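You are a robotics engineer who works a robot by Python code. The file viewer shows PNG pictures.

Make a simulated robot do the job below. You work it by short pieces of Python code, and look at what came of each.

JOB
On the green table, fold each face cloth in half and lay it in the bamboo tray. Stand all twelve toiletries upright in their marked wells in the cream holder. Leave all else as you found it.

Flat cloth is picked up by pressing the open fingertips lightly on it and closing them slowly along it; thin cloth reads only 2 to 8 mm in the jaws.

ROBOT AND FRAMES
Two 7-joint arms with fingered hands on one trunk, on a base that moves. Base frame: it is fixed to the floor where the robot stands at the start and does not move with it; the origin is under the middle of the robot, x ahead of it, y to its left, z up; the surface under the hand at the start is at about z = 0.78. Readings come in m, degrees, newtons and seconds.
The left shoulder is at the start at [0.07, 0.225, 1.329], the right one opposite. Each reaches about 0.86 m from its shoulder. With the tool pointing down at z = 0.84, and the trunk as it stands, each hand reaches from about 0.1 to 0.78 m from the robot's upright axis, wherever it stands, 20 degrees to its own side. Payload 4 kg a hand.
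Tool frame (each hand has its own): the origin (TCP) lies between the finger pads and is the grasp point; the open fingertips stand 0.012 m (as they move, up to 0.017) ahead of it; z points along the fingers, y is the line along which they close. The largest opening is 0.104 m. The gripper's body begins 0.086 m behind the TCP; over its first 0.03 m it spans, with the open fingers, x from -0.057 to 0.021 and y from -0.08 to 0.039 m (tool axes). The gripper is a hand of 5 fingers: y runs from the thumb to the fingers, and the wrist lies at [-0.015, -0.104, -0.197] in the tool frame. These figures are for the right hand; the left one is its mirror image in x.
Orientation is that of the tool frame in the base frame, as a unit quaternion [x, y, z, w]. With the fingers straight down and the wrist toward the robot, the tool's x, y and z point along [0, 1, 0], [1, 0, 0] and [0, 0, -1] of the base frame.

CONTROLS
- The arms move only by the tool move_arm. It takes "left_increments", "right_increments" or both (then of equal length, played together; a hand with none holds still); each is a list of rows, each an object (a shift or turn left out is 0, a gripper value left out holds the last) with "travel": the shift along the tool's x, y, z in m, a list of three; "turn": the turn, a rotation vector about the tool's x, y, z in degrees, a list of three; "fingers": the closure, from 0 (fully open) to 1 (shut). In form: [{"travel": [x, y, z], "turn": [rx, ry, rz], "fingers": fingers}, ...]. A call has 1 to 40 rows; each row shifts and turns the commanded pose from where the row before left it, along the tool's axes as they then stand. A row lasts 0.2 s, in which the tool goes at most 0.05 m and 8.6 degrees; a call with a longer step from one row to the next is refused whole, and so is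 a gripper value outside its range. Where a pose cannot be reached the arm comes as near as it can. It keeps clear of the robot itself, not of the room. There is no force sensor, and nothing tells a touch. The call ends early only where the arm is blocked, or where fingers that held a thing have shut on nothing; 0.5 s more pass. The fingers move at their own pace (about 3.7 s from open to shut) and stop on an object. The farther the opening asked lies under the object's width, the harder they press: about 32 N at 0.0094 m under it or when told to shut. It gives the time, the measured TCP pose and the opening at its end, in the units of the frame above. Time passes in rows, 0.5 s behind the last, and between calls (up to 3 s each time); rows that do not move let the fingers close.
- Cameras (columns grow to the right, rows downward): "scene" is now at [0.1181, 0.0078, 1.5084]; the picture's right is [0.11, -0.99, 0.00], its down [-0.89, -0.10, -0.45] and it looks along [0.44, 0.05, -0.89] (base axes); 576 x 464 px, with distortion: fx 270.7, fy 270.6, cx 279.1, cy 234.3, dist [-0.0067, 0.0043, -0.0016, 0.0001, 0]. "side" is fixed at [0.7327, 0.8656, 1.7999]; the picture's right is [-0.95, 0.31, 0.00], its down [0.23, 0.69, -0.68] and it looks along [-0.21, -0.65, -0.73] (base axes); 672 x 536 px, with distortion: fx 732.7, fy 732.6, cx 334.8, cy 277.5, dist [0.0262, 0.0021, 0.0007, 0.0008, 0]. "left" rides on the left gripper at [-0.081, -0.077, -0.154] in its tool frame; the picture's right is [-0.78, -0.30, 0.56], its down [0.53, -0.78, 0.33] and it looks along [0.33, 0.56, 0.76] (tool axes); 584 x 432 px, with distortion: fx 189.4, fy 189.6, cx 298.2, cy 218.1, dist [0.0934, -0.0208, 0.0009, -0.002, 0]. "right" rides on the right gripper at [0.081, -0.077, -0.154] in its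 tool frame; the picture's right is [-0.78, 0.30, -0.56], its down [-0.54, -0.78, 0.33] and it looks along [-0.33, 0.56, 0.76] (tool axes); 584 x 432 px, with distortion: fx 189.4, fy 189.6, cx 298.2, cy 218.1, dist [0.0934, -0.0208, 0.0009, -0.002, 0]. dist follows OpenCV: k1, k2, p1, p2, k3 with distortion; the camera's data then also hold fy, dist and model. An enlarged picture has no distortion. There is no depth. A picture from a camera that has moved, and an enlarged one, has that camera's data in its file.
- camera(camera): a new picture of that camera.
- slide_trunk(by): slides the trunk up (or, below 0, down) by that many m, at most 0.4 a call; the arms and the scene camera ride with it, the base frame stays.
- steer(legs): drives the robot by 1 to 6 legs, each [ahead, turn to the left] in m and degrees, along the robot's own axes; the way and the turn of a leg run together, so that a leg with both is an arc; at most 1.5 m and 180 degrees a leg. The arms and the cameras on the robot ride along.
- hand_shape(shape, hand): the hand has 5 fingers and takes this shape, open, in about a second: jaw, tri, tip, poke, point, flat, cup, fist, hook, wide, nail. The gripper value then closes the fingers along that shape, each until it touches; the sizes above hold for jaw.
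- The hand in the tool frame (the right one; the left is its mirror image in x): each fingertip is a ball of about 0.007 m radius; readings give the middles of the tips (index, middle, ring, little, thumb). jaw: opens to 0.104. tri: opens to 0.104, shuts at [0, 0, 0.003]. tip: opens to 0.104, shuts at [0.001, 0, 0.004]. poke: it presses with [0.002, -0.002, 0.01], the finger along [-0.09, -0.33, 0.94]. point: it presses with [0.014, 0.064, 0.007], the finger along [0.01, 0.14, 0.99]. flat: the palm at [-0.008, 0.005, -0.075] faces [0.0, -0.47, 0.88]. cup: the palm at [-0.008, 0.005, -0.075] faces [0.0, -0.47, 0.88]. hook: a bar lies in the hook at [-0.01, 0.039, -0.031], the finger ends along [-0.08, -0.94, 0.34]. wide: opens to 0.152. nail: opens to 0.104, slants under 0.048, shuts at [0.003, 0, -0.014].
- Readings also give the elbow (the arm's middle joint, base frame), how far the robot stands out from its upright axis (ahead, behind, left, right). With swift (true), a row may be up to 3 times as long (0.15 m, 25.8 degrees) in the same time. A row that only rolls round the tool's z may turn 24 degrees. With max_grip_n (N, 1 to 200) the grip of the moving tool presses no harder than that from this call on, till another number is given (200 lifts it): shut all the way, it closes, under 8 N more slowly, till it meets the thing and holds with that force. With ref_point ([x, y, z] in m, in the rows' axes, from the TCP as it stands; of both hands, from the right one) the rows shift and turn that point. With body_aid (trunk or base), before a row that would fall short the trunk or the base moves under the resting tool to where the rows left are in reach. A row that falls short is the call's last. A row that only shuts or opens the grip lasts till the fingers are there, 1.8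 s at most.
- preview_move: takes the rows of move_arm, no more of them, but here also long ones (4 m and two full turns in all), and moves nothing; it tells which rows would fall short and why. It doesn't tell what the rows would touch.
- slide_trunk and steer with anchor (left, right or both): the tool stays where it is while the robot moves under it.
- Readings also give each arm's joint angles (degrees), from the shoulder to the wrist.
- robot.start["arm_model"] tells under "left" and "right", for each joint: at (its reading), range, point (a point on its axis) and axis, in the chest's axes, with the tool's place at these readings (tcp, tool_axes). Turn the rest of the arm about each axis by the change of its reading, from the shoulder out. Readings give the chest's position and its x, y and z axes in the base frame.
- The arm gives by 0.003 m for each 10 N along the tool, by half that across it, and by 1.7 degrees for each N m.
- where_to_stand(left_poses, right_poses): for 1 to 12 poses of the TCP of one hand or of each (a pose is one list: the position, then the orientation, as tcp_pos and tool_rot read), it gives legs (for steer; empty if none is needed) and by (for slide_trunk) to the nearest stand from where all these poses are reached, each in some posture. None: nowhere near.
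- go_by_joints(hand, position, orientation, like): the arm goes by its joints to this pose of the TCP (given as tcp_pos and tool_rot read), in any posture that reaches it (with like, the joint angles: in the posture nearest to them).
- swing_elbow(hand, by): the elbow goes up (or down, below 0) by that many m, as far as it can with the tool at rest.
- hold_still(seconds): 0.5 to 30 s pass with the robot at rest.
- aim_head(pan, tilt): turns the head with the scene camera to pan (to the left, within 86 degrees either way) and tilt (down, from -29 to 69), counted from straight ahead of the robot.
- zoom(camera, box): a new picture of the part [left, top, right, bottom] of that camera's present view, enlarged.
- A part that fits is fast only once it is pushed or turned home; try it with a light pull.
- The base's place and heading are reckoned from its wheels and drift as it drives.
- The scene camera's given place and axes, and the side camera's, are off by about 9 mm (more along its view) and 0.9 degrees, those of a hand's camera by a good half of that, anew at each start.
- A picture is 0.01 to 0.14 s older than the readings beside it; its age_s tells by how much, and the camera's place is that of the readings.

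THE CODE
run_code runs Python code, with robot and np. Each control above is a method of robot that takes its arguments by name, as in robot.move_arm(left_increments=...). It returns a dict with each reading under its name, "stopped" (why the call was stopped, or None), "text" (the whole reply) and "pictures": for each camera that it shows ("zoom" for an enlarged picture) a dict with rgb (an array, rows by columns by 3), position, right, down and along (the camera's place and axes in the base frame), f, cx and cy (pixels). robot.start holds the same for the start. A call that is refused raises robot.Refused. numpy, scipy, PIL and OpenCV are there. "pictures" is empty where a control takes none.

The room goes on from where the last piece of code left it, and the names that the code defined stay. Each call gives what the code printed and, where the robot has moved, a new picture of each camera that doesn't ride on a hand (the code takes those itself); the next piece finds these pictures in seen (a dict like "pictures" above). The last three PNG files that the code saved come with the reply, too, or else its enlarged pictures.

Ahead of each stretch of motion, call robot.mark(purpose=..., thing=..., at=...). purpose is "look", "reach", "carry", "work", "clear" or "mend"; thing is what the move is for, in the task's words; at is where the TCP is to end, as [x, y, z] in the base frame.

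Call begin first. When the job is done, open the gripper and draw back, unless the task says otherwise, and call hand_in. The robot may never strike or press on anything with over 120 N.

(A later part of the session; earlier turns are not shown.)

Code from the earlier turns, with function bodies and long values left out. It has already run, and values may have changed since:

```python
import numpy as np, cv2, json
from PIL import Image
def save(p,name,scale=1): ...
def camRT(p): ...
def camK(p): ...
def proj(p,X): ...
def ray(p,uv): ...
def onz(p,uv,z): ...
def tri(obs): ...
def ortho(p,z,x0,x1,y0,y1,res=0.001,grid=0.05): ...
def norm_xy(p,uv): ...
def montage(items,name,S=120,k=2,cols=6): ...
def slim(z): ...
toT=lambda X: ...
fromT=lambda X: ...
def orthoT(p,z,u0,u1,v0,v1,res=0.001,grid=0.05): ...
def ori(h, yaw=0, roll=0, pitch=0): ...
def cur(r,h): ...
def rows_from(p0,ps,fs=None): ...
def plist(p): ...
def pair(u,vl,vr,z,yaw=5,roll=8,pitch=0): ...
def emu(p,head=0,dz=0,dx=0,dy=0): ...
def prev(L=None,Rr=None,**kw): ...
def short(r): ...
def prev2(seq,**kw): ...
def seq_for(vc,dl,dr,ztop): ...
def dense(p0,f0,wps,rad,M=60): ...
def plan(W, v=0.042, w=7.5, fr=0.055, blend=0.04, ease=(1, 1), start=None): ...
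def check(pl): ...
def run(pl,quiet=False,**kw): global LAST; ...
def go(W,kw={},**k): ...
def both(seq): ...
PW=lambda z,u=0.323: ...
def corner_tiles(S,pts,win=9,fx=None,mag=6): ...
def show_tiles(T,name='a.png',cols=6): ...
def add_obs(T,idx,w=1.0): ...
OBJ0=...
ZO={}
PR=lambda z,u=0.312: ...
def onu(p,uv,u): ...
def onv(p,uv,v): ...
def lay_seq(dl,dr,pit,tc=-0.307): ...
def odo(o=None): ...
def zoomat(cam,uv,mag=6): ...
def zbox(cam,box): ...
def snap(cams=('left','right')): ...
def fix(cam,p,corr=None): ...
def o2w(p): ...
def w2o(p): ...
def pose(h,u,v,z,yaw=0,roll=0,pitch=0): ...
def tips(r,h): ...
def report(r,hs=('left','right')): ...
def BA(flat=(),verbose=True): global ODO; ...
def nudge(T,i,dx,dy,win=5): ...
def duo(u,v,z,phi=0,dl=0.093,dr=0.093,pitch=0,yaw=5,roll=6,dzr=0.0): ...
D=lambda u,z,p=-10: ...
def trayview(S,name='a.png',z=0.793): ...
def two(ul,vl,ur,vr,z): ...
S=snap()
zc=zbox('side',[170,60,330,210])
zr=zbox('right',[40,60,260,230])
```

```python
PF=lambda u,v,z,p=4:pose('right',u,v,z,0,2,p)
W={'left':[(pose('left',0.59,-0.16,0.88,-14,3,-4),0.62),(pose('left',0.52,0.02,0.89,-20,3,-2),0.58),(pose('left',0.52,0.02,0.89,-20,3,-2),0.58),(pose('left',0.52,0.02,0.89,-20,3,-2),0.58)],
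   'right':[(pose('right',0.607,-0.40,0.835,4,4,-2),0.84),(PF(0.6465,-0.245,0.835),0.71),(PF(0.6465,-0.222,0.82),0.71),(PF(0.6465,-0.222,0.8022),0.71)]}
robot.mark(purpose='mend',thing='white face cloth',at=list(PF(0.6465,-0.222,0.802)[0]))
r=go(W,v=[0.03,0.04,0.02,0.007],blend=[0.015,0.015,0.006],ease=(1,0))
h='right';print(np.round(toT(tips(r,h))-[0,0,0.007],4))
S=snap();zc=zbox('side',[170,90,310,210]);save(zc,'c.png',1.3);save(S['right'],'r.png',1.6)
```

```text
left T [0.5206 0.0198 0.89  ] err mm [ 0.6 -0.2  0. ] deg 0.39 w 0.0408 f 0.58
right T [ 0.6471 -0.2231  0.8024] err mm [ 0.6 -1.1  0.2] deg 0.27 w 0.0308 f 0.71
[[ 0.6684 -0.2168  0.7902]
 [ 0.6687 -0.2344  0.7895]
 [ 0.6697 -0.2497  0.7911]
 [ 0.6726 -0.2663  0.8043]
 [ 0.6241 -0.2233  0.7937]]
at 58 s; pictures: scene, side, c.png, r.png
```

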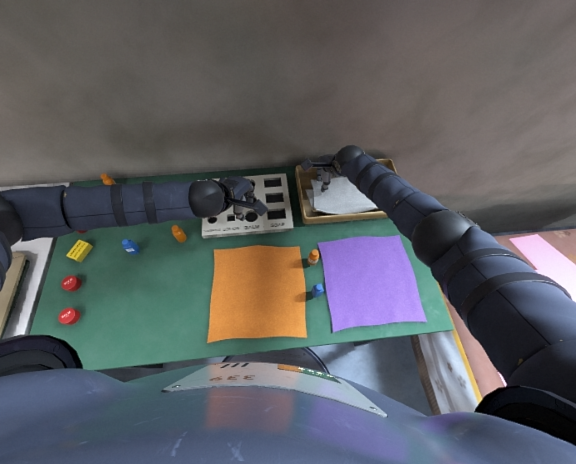

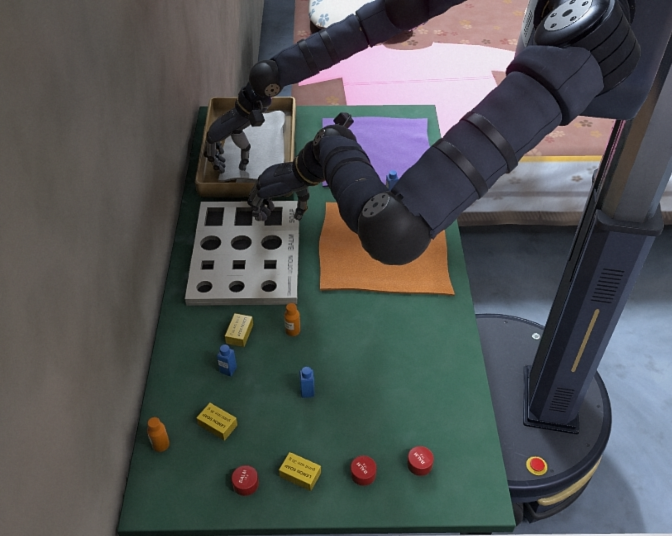

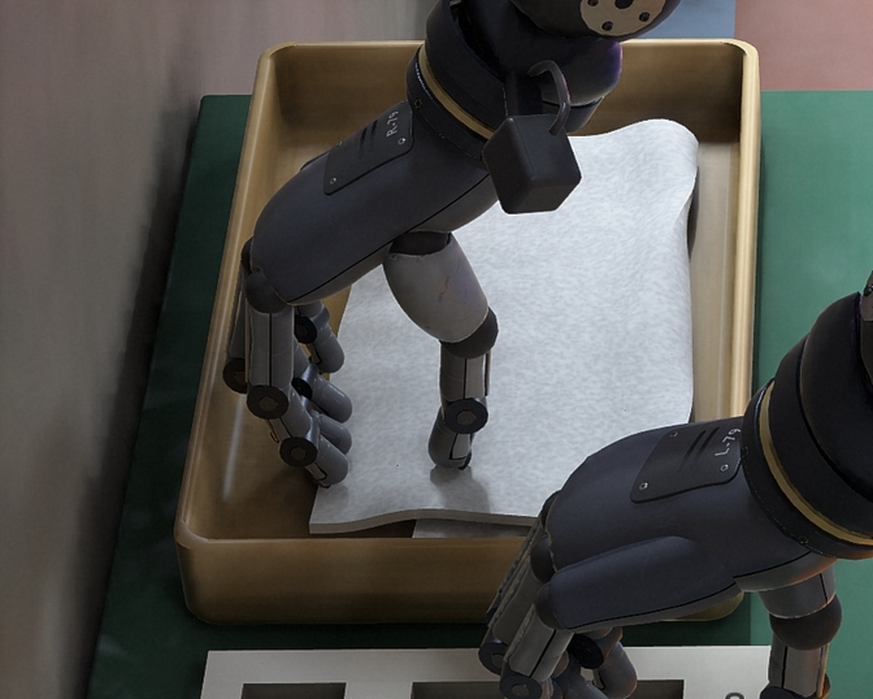

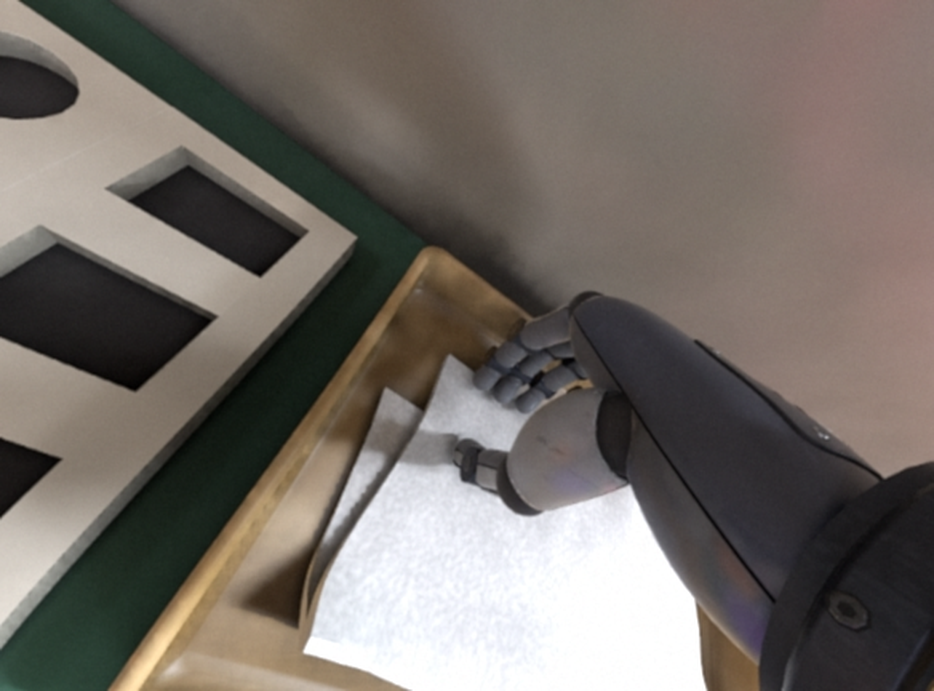

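```python
r=go({'right':[(PF(0.6465,-0.222,0.8003),0.715),(PF(0.6465,-0.222,0.7998,5),1.0)]},v=0.003,fr=0.028,blend=0.0,ease=(0,0))
h='right';print(np.round(toT(tips(r,h))-[0,0,0.007],4))
zc=zbox('side',[190,120,290,200]);save(zc,'c.png',1.3);zr=zbox('right',[200,180,400,330]);save(zr,'b.png',1.5)
```

```text
right T [ 0.647  -0.2228  0.8009] err mm [ 0.5 -0.8  1.1] deg 0.19 w 0.0048 f 1.00
[[ 0.6593 -0.2169  0.7898]
 [ 0.6551 -0.234   0.7895]
 [ 0.6523 -0.2499  0.7919]
 [ 0.6564 -0.2656  0.8047]
 [ 0.6465 -0.221   0.7953]]
at 61 s; pictures: scene, side, c.png, b.png
```

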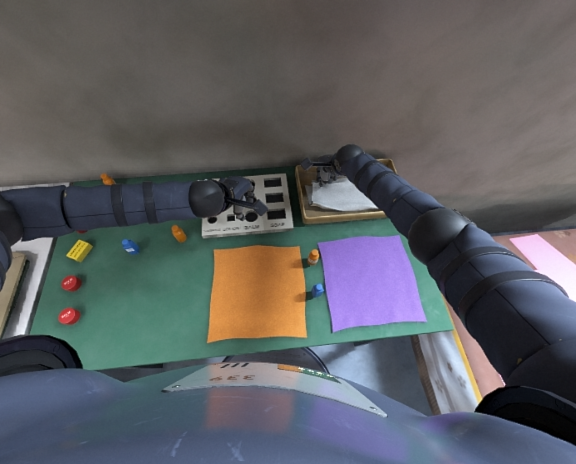

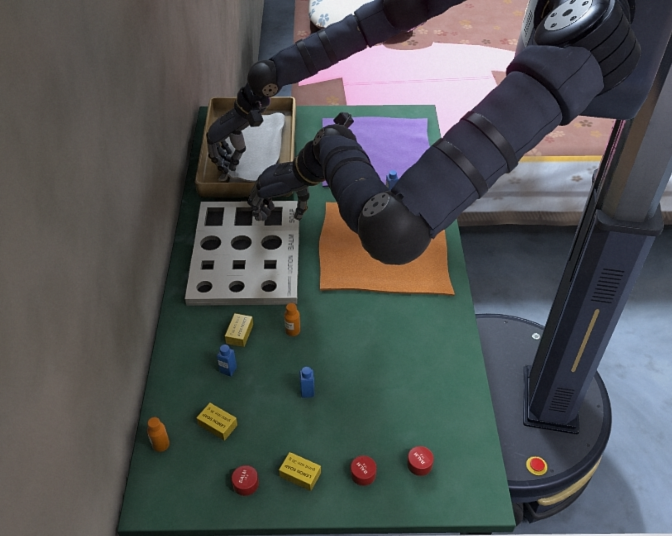

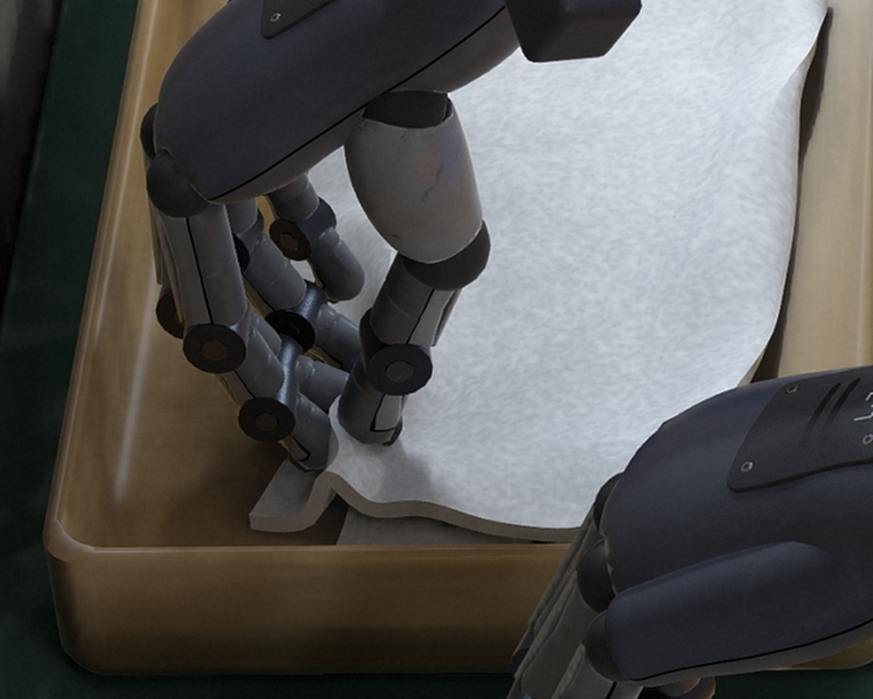

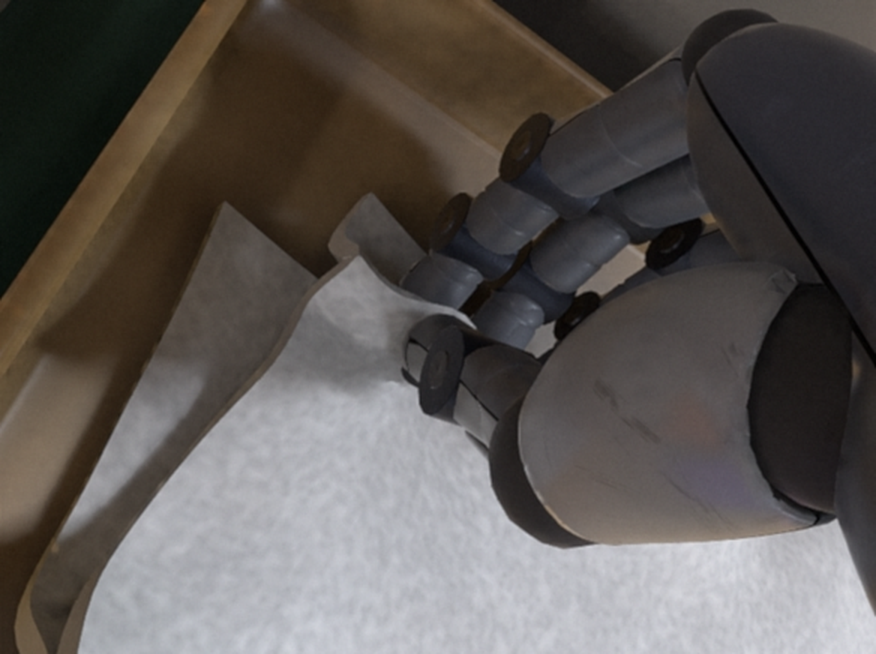

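```python
r=go({'right':[(PF(0.638,-0.222,0.828,4),None),(PF(0.61,-0.222,0.855,2),None)]},v=0.012,blend=0.015)
S=snap();zc=zbox('side',[180,80,310,200]);save(zc,'c.png',1.3);save(S['right'],'r.png',1.6);zl=zbox('left',[330,20,584,210]);save(zl,'l.png',1.5)
```

```text
right T [ 0.6096 -0.2229  0.8552] err mm [-0.4 -0.9  0.2] deg 0.18 w 0.0012 f 1.00
at 63 s; pictures: scene, side, c.png, r.png, l.png
```

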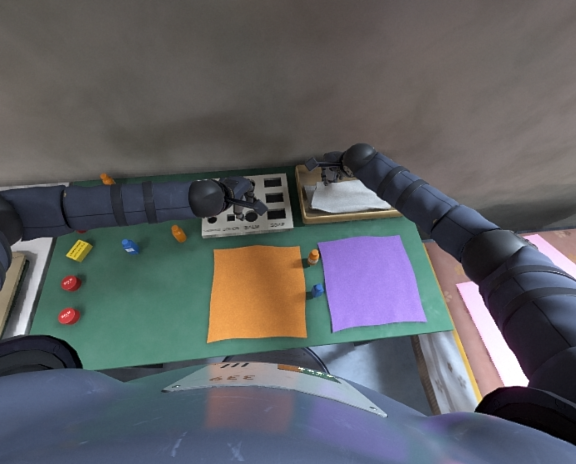

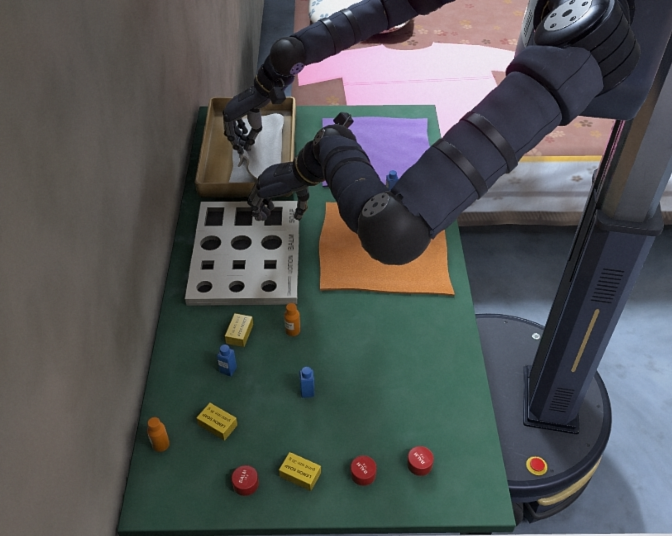

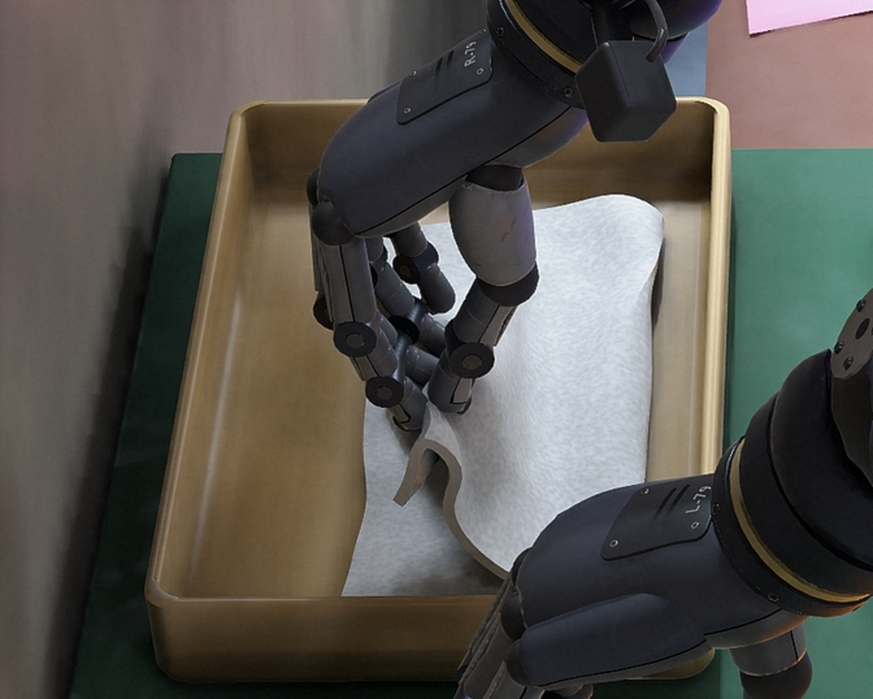

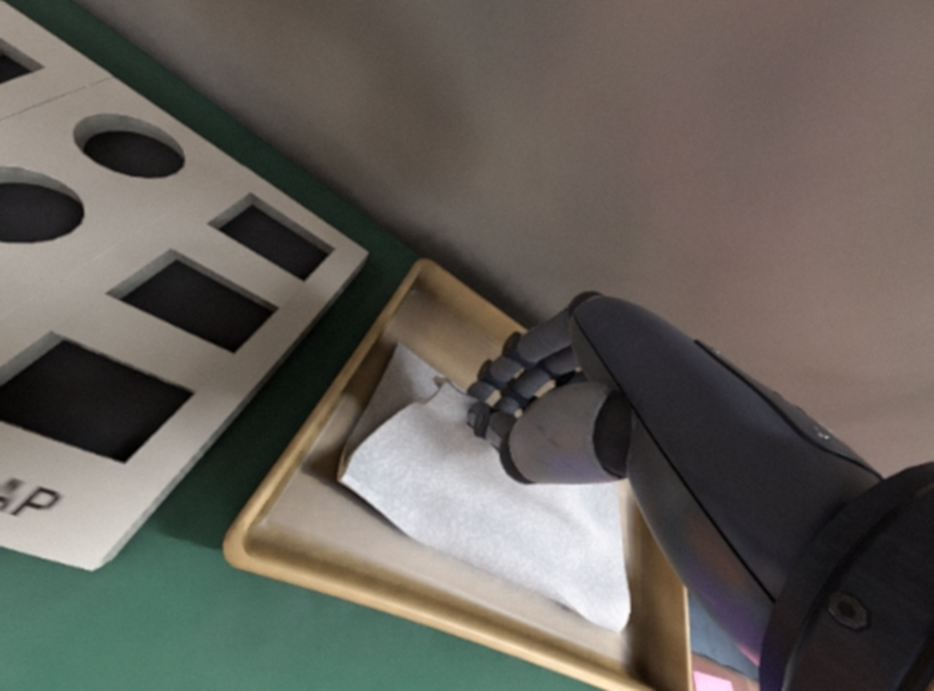

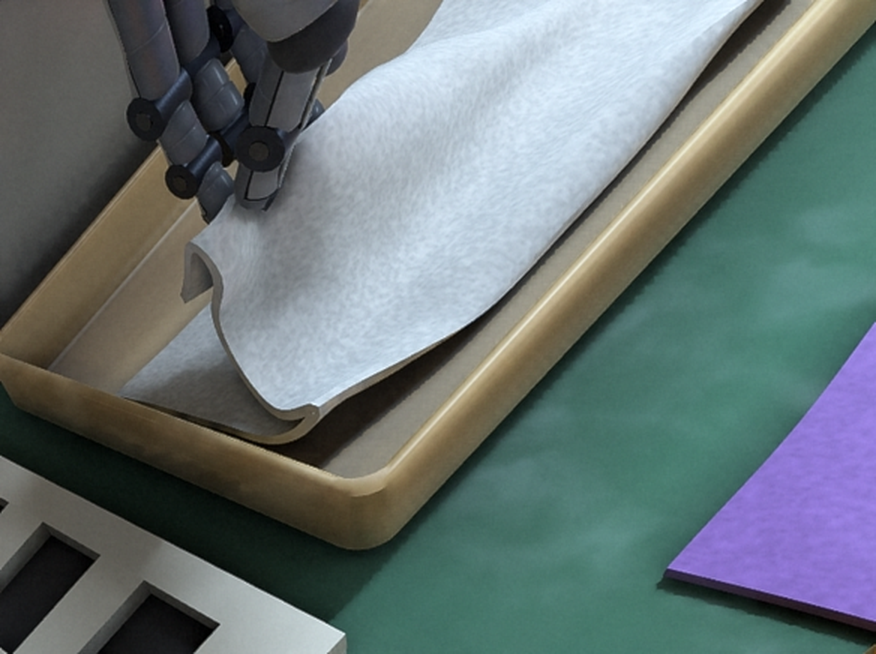

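```python
zs=zbox('scene',[290,140,420,240]);zl2=zbox('left',[380,0,584,150])
Image.fromarray(np.vstack([np.hstack([orthoT(fix(c,p),0.792,0.5,0.73,-0.48,-0.13,res=0.0005,grid=0.05) for c,p in(('left',S['left']),('right',S['right']))]),np.hstack([orthoT(fix(c,p),0.792,0.5,0.73,-0.48,-0.13,res=0.0005,grid=0.05) for c,p in(('side',zc),('scene',zs))])])).save('a.png')
zl3=zbox('left',[380,90,480,165]);save(zl3,'l.png',1.5)
```

```text
at 63 s; pictures: a.png, l.png
```

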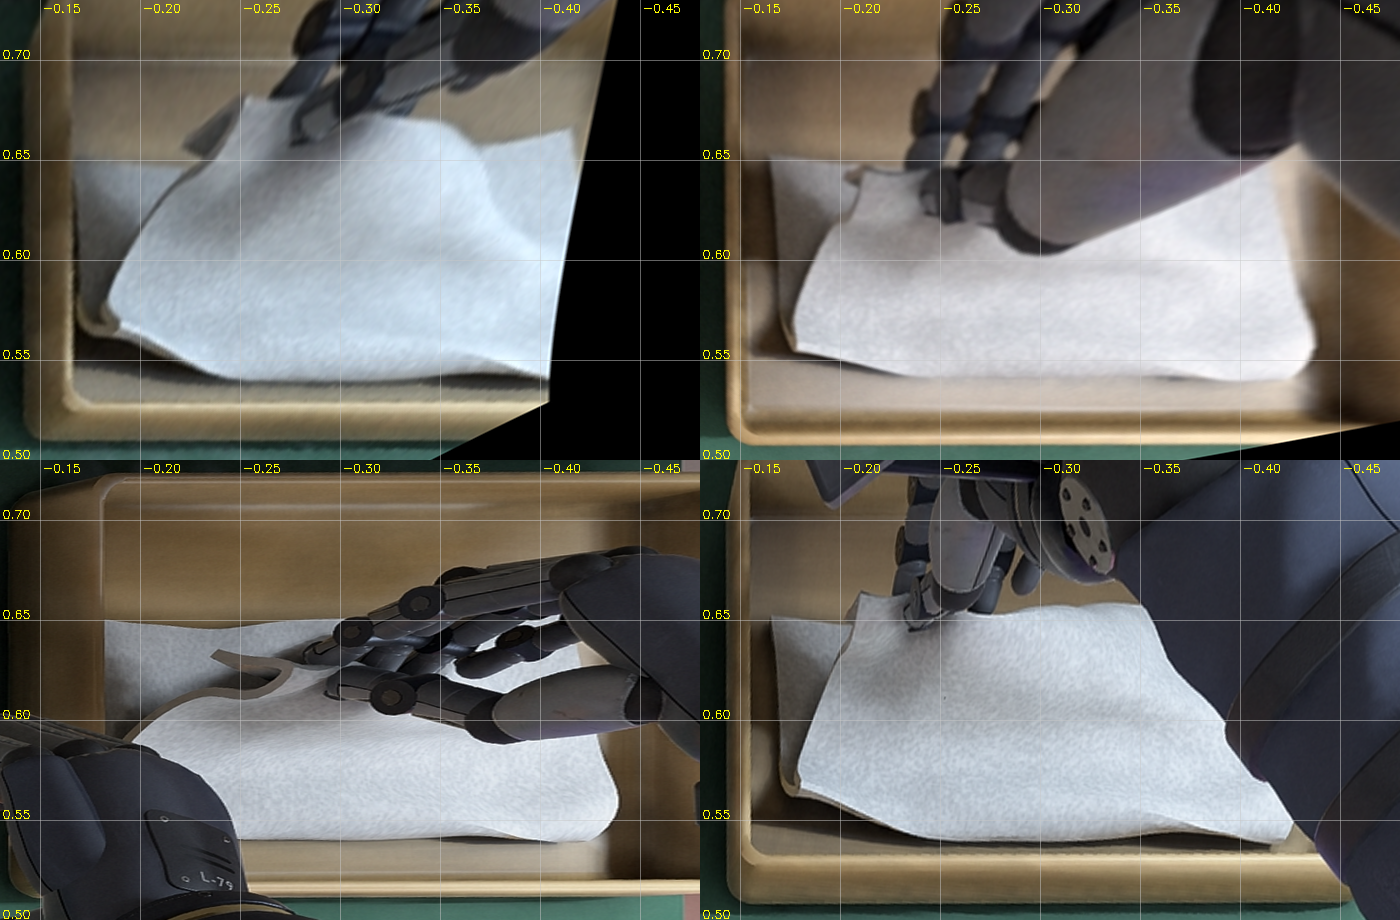

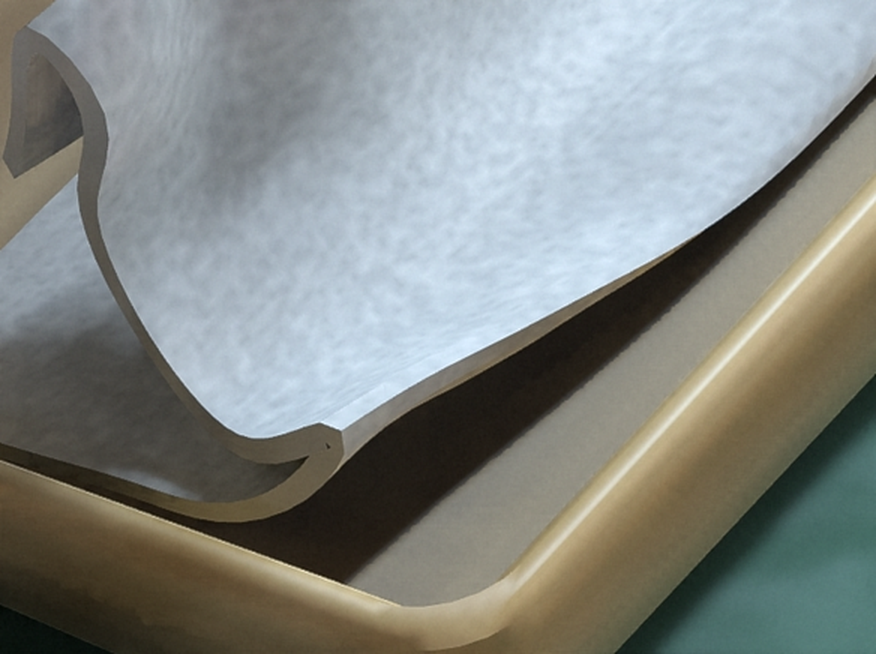

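```python
r=go({'right':[(PF(0.578,-0.232,0.862,0),None),(PF(0.572,-0.226,0.843,0),None),(PF(0.60,-0.21,0.83,-2),None),(PF(0.625,-0.201,0.818,-4),None)]},v=0.012,blend=0.012)
S=snap();zc=zbox('side',[180,80,310,200]);save(zc,'c.png',1.3);zl=zbox('left',[330,20,584,210]);save(zl,'l.png',1.5);trayview(S,z=0.793)
```

```text
right T [ 0.6254 -0.2019  0.818 ] err mm [ 0.4 -0.9  0. ] deg 0.13 w 0.0012 f 1.00
at 65 s; pictures: scene, side, c.png, l.png, a.png
```

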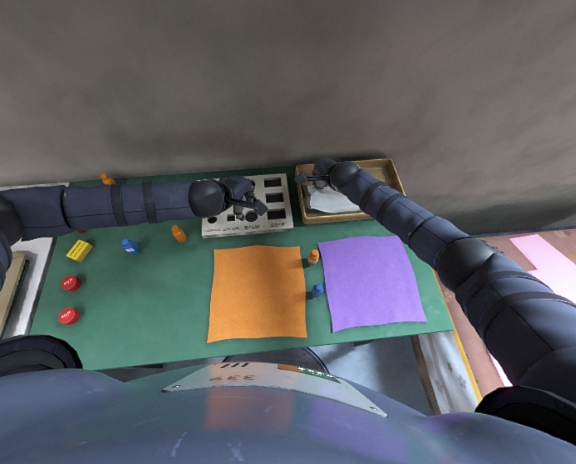

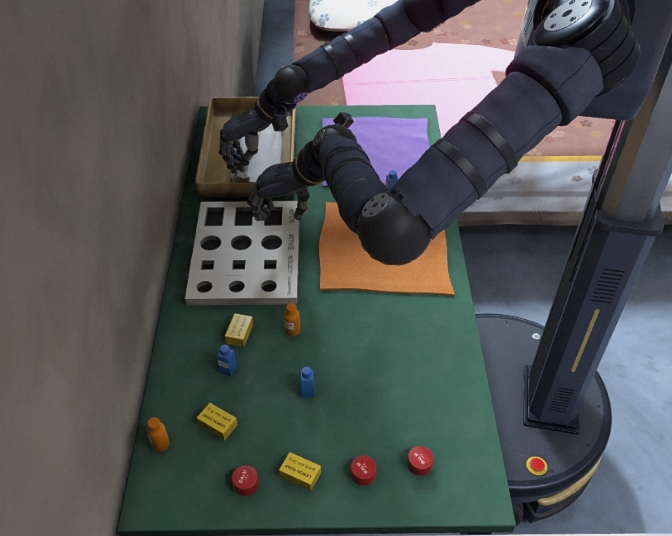

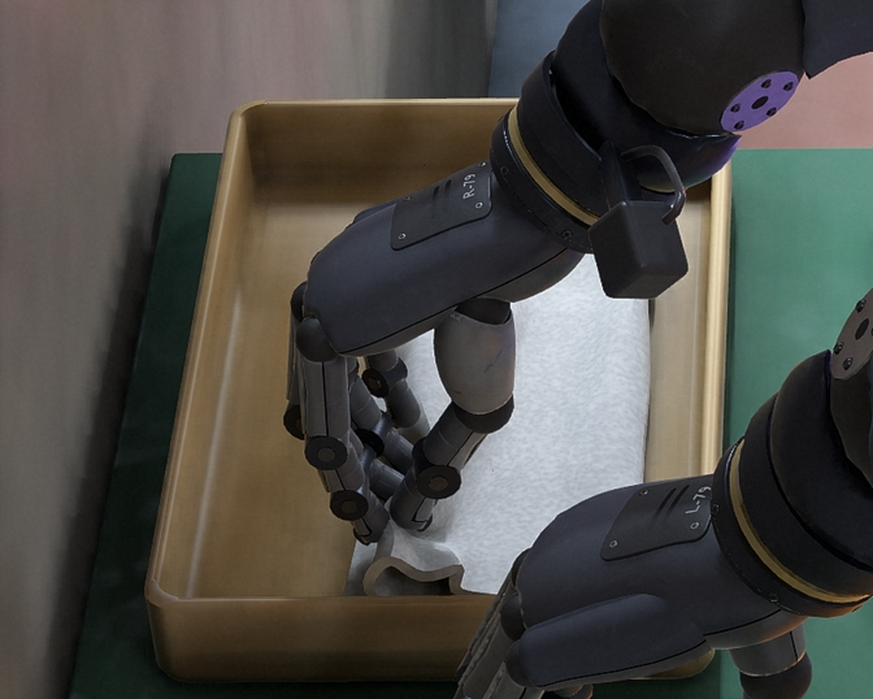

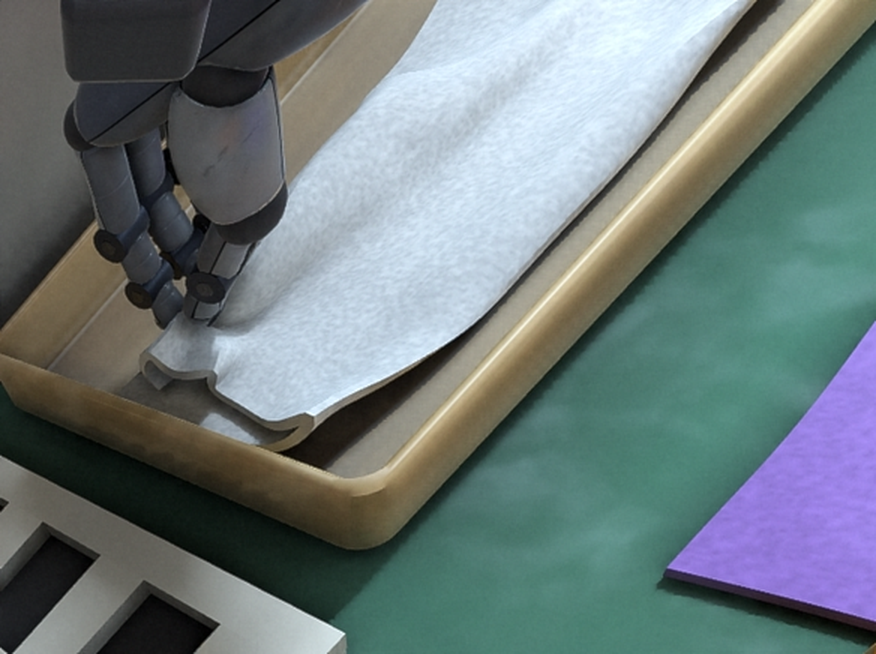

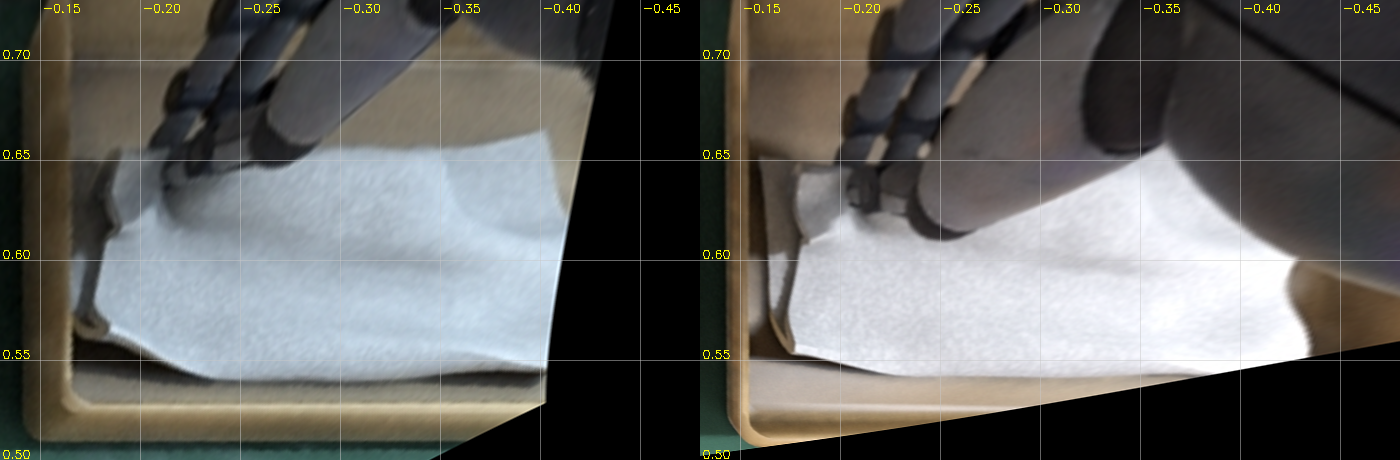

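```python
r=go({'right':[(PF(0.626,-0.201,0.829,-5),None),(PF(0.645,-0.201,0.827,-8),None),(PF(0.642,-0.199,0.818,-8),None),(PF(0.627,-0.198,0.812,-8),None)]},v=0.01,blend=0.006)
S=snap();zc=zbox('side',[180,100,290,200]);save(zc,'c.png',1.3);zl=zbox('left',[330,60,500,190]);save(zl,'l.png',1.5);trayview(S,z=0.793)
```

```text
right T [ 0.6272 -0.1987  0.8125] err mm [ 0.2 -0.7  0.5] deg 0.07 w 0.0012 f 1.00
at 67 s; pictures: scene, side, c.png, l.png, a.png
```

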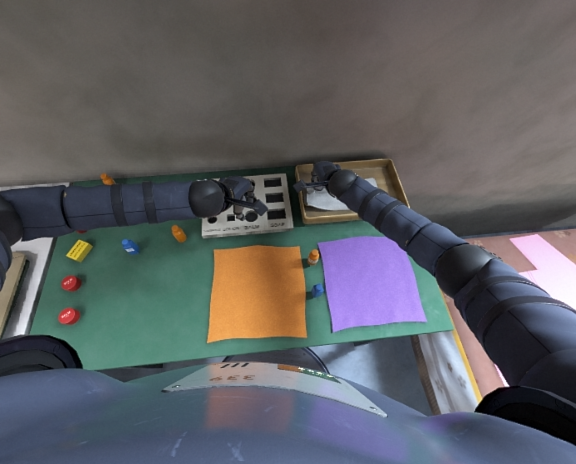

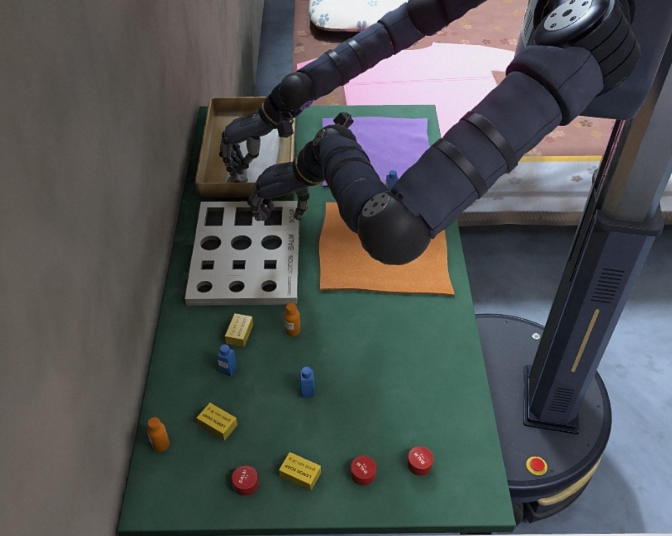

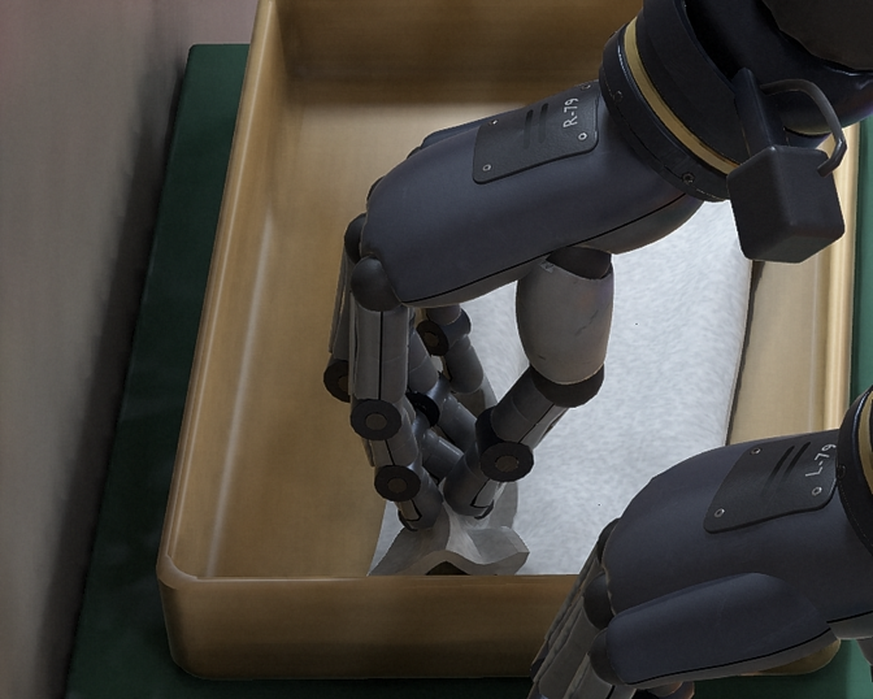

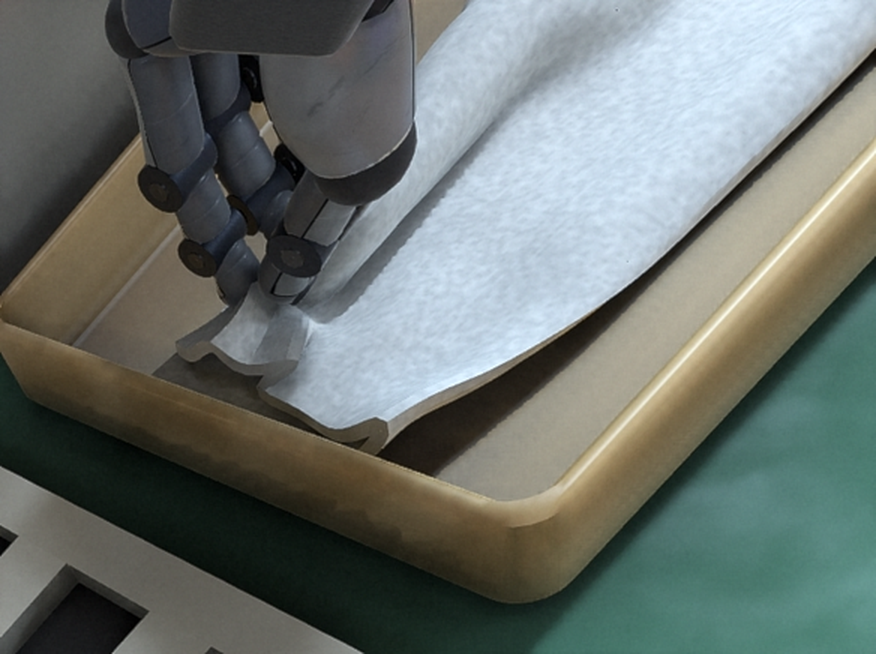

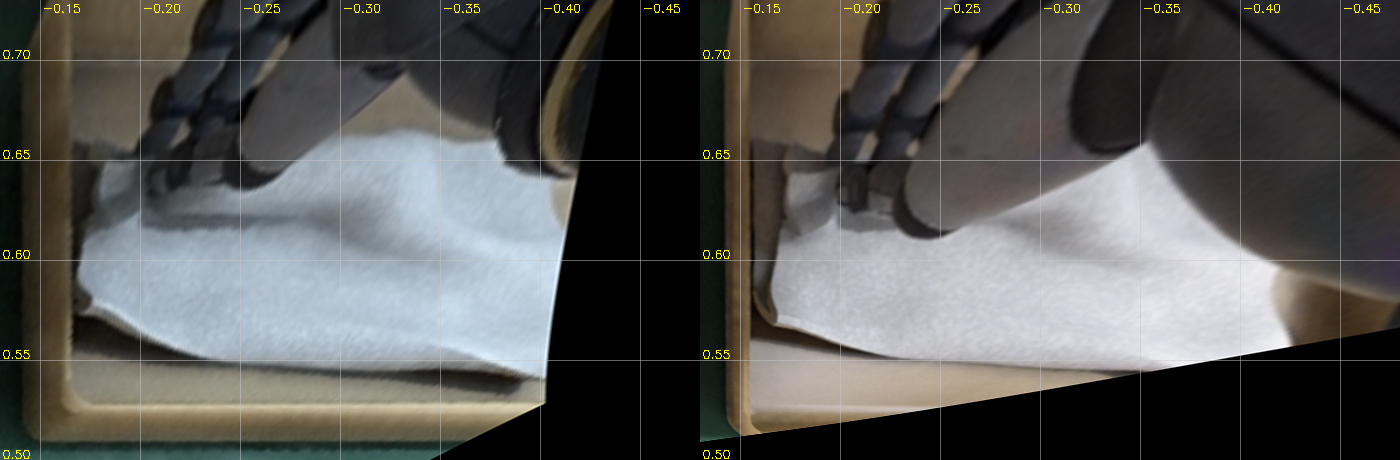

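```python
robot.mark(purpose='clear',thing='white face cloth',at=list(PF(0.58,-0.26,0.89)[0]))
r=go({'right':[(PF(0.634,-0.198,0.813,-6),0.78),(PF(0.634,-0.199,0.84,-4),0.72),(PF(0.56,-0.29,0.90,-2),0.58)]},v=[0.008,0.014,0.035],blend=[0,0.012],ease=(0,1))
S=snap();zc=zbox('side',[180,80,310,200]);save(zc,'c.png',1.3);zl=zbox('left',[330,20,584,210]);save(zl,'l.png',1.5);trayview(S,z=0.793)
```

```text
right T [ 0.5601 -0.2909  0.9006] err mm [ 0.1 -0.9  0.6] deg 0.36 w 0.0428 f 0.58
at 70 s; pictures: scene, side, c.png, l.png, a.png
```

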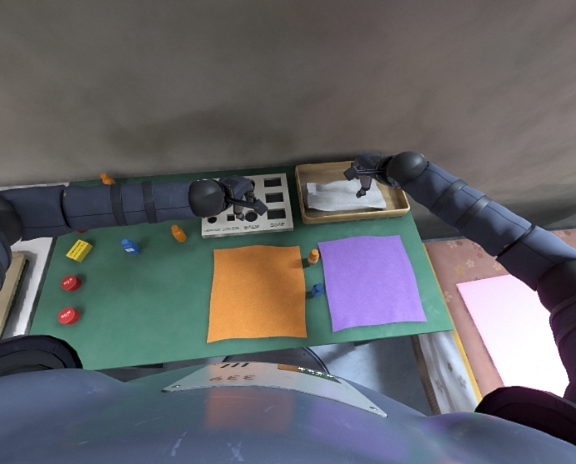

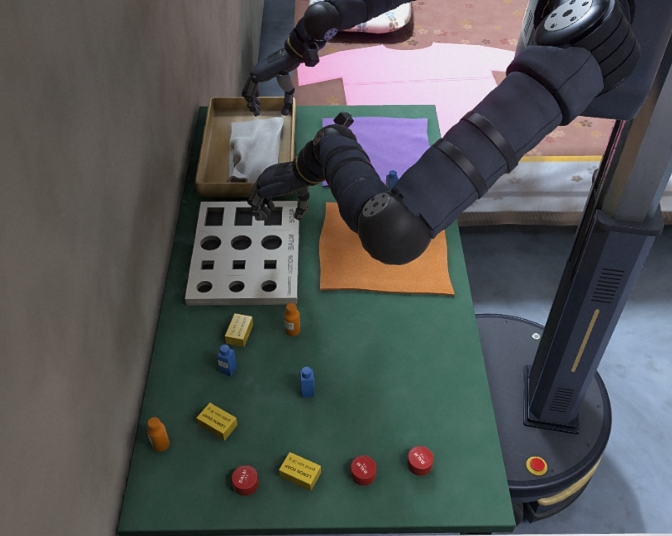

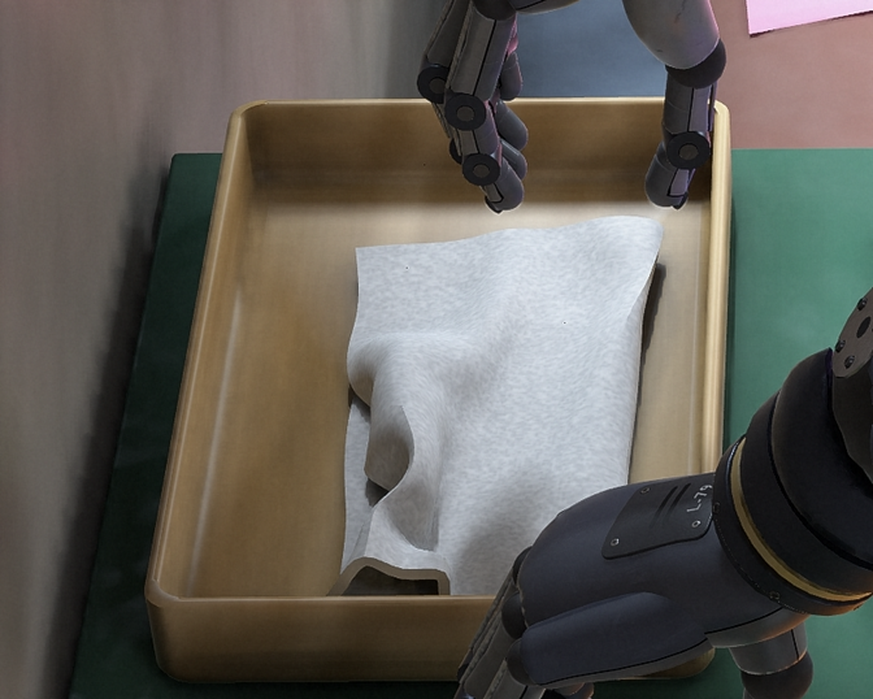

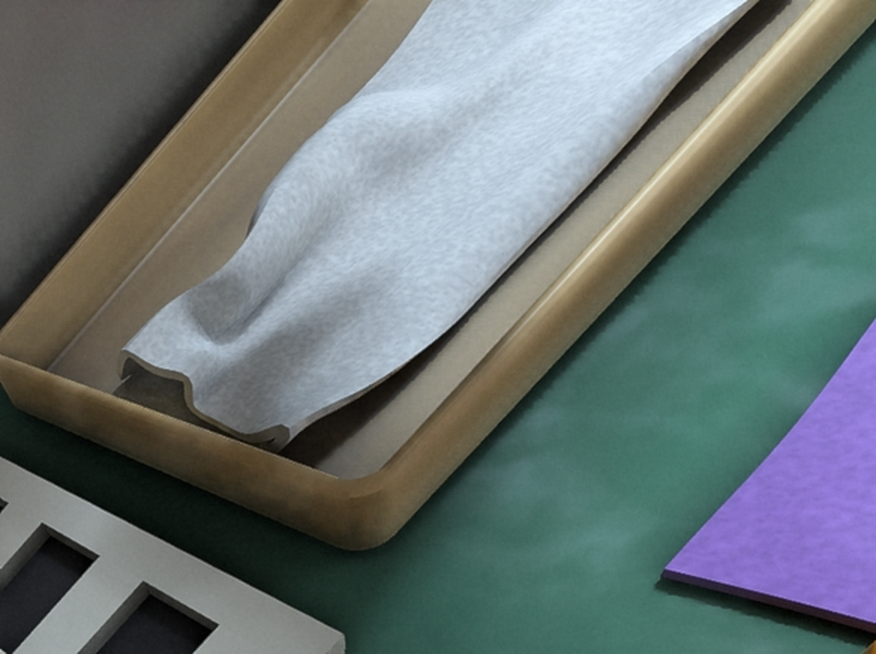

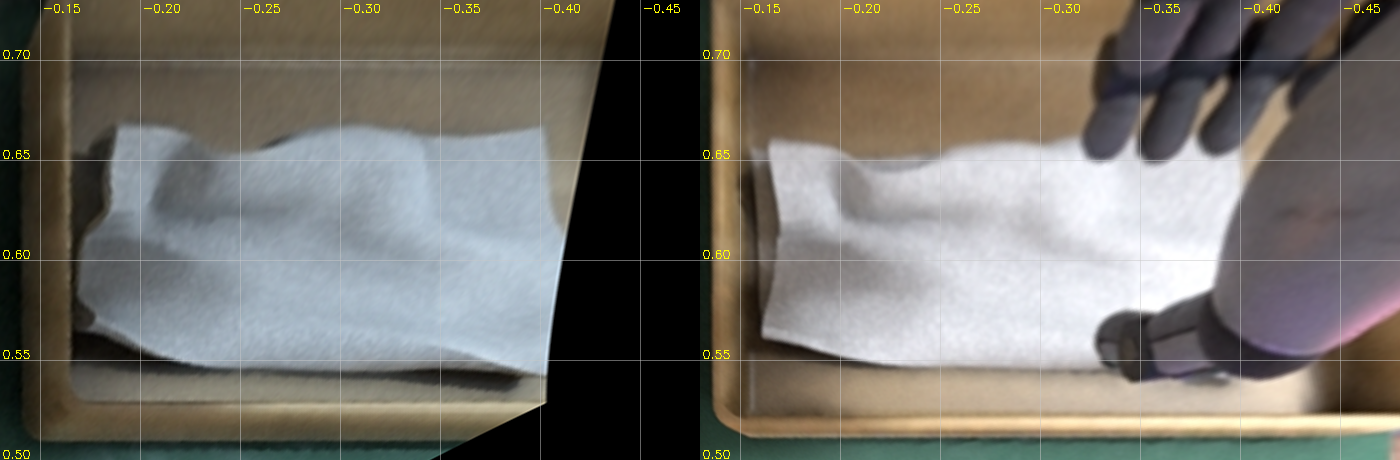

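```python
A=fix('left',zl);C=fix('side',zc)
for n,pa,pc in [('arch1',(124,349),(365,557)),('arch2',(189,374),(447,571))]:
    X,e=tri([(A,np.array(pa)/1.5),(C,np.array(pc)/1.3)]);print(n,np.round(toT(X),4),np.round(e,4))
S=snap(('scene','side'))
z1=zbox('scene',[300,220,440,340]);z2=zbox('scene',[195,230,335,350]);z3=zbox('side',[310,100,470,230])
Image.fromarray(np.hstack([orthoT(fix('scene',z2),0.786,0.17,0.48,-0.16,0.16,res=0.0005,grid=0.025),orthoT(fix('scene',z1),0.786,0.17,0.48,-0.45,-0.12,res=0.0005,grid=0.025)])).save('a.png')
items=[(n+' '+c,ZO[n,c]['rgb'],proj(fix(c,ZO[n,c]),fromT([*OBJ0[n],0.81]))[0]) for n in('sh3','lo3') for c in('scene','side')]
montage(items,'b.png',S=300,k=1,cols=4)
```

```text
arch1 [ 0.6376 -0.1692  0.8212] [0.0004 0.0004]
arch2 [ 0.6092 -0.1734  0.8112] [0.0006 0.0006]
at 70 s; pictures: a.png, b.png
```

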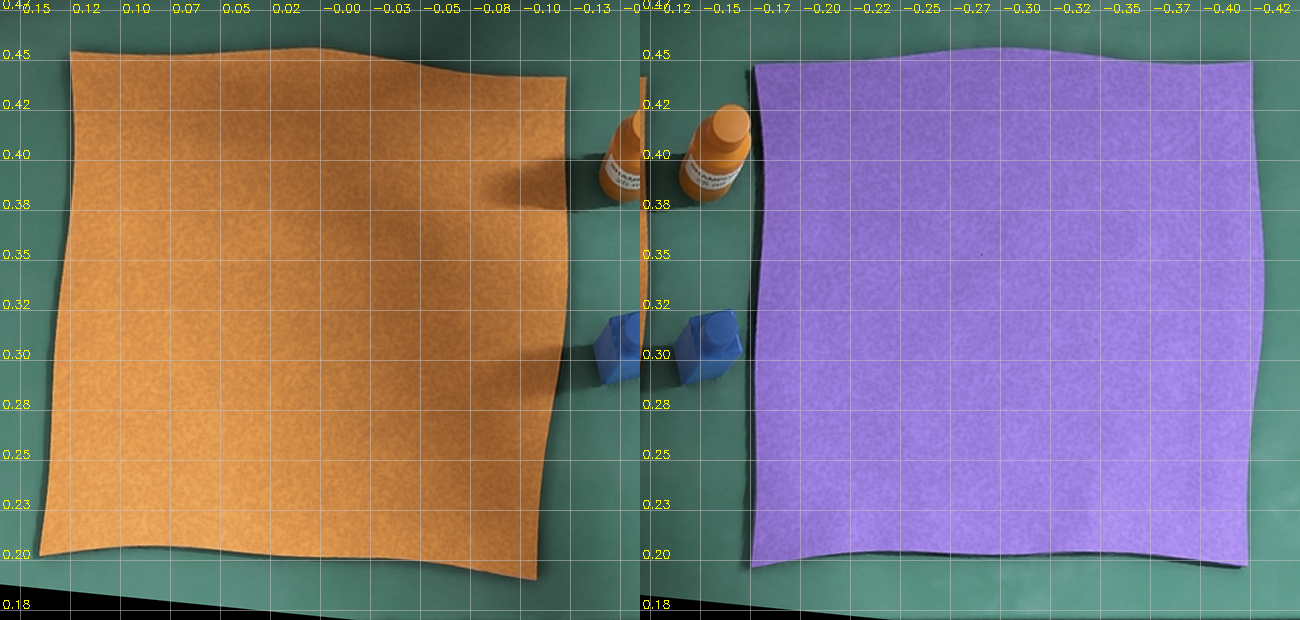

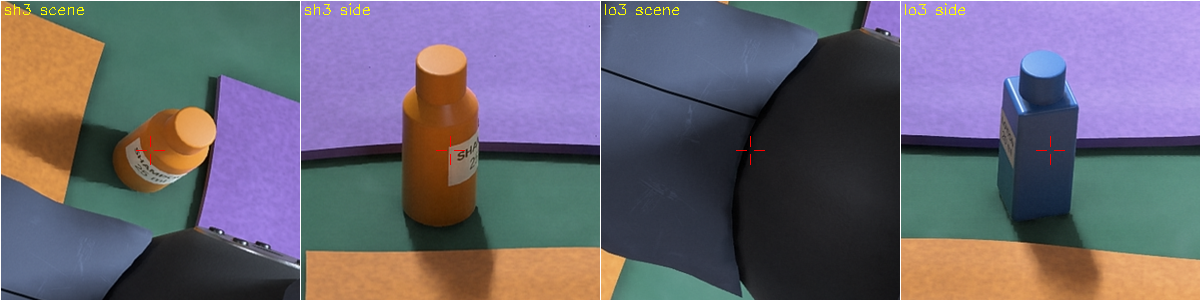

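```python
robot.mark(purpose='mend',thing='white face cloth',at=list(PF(0.618,-0.184,0.808)[0]))
r=go({'right':[(PF(0.612,-0.184,0.85,0),0.72),(PF(0.614,-0.184,0.825,0),0.72),(PF(0.618,-0.184,0.8075,0),0.72),(PF(0.618,-0.184,0.835,0),0.72),(PF(0.55,-0.29,0.89,-2),0.58)]},v=[0.035,0.015,0.007,0.014,0.035],blend=[0.015,0.005,0,0.012])
S=snap();zc=zbox('side',[180,80,310,200]);save(zc,'c.png',1.3);zl=zbox('left',[330,20,584,210]);save(zl,'l.png',1.5);trayview(S,z=0.793)
```

```text
right T [ 0.5501 -0.2911  0.89  ] err mm [ 0.2 -1.1  0. ] deg 0.07 w 0.044 f 0.58
at 73 s; pictures: scene, side, c.png, l.png, a.png
```

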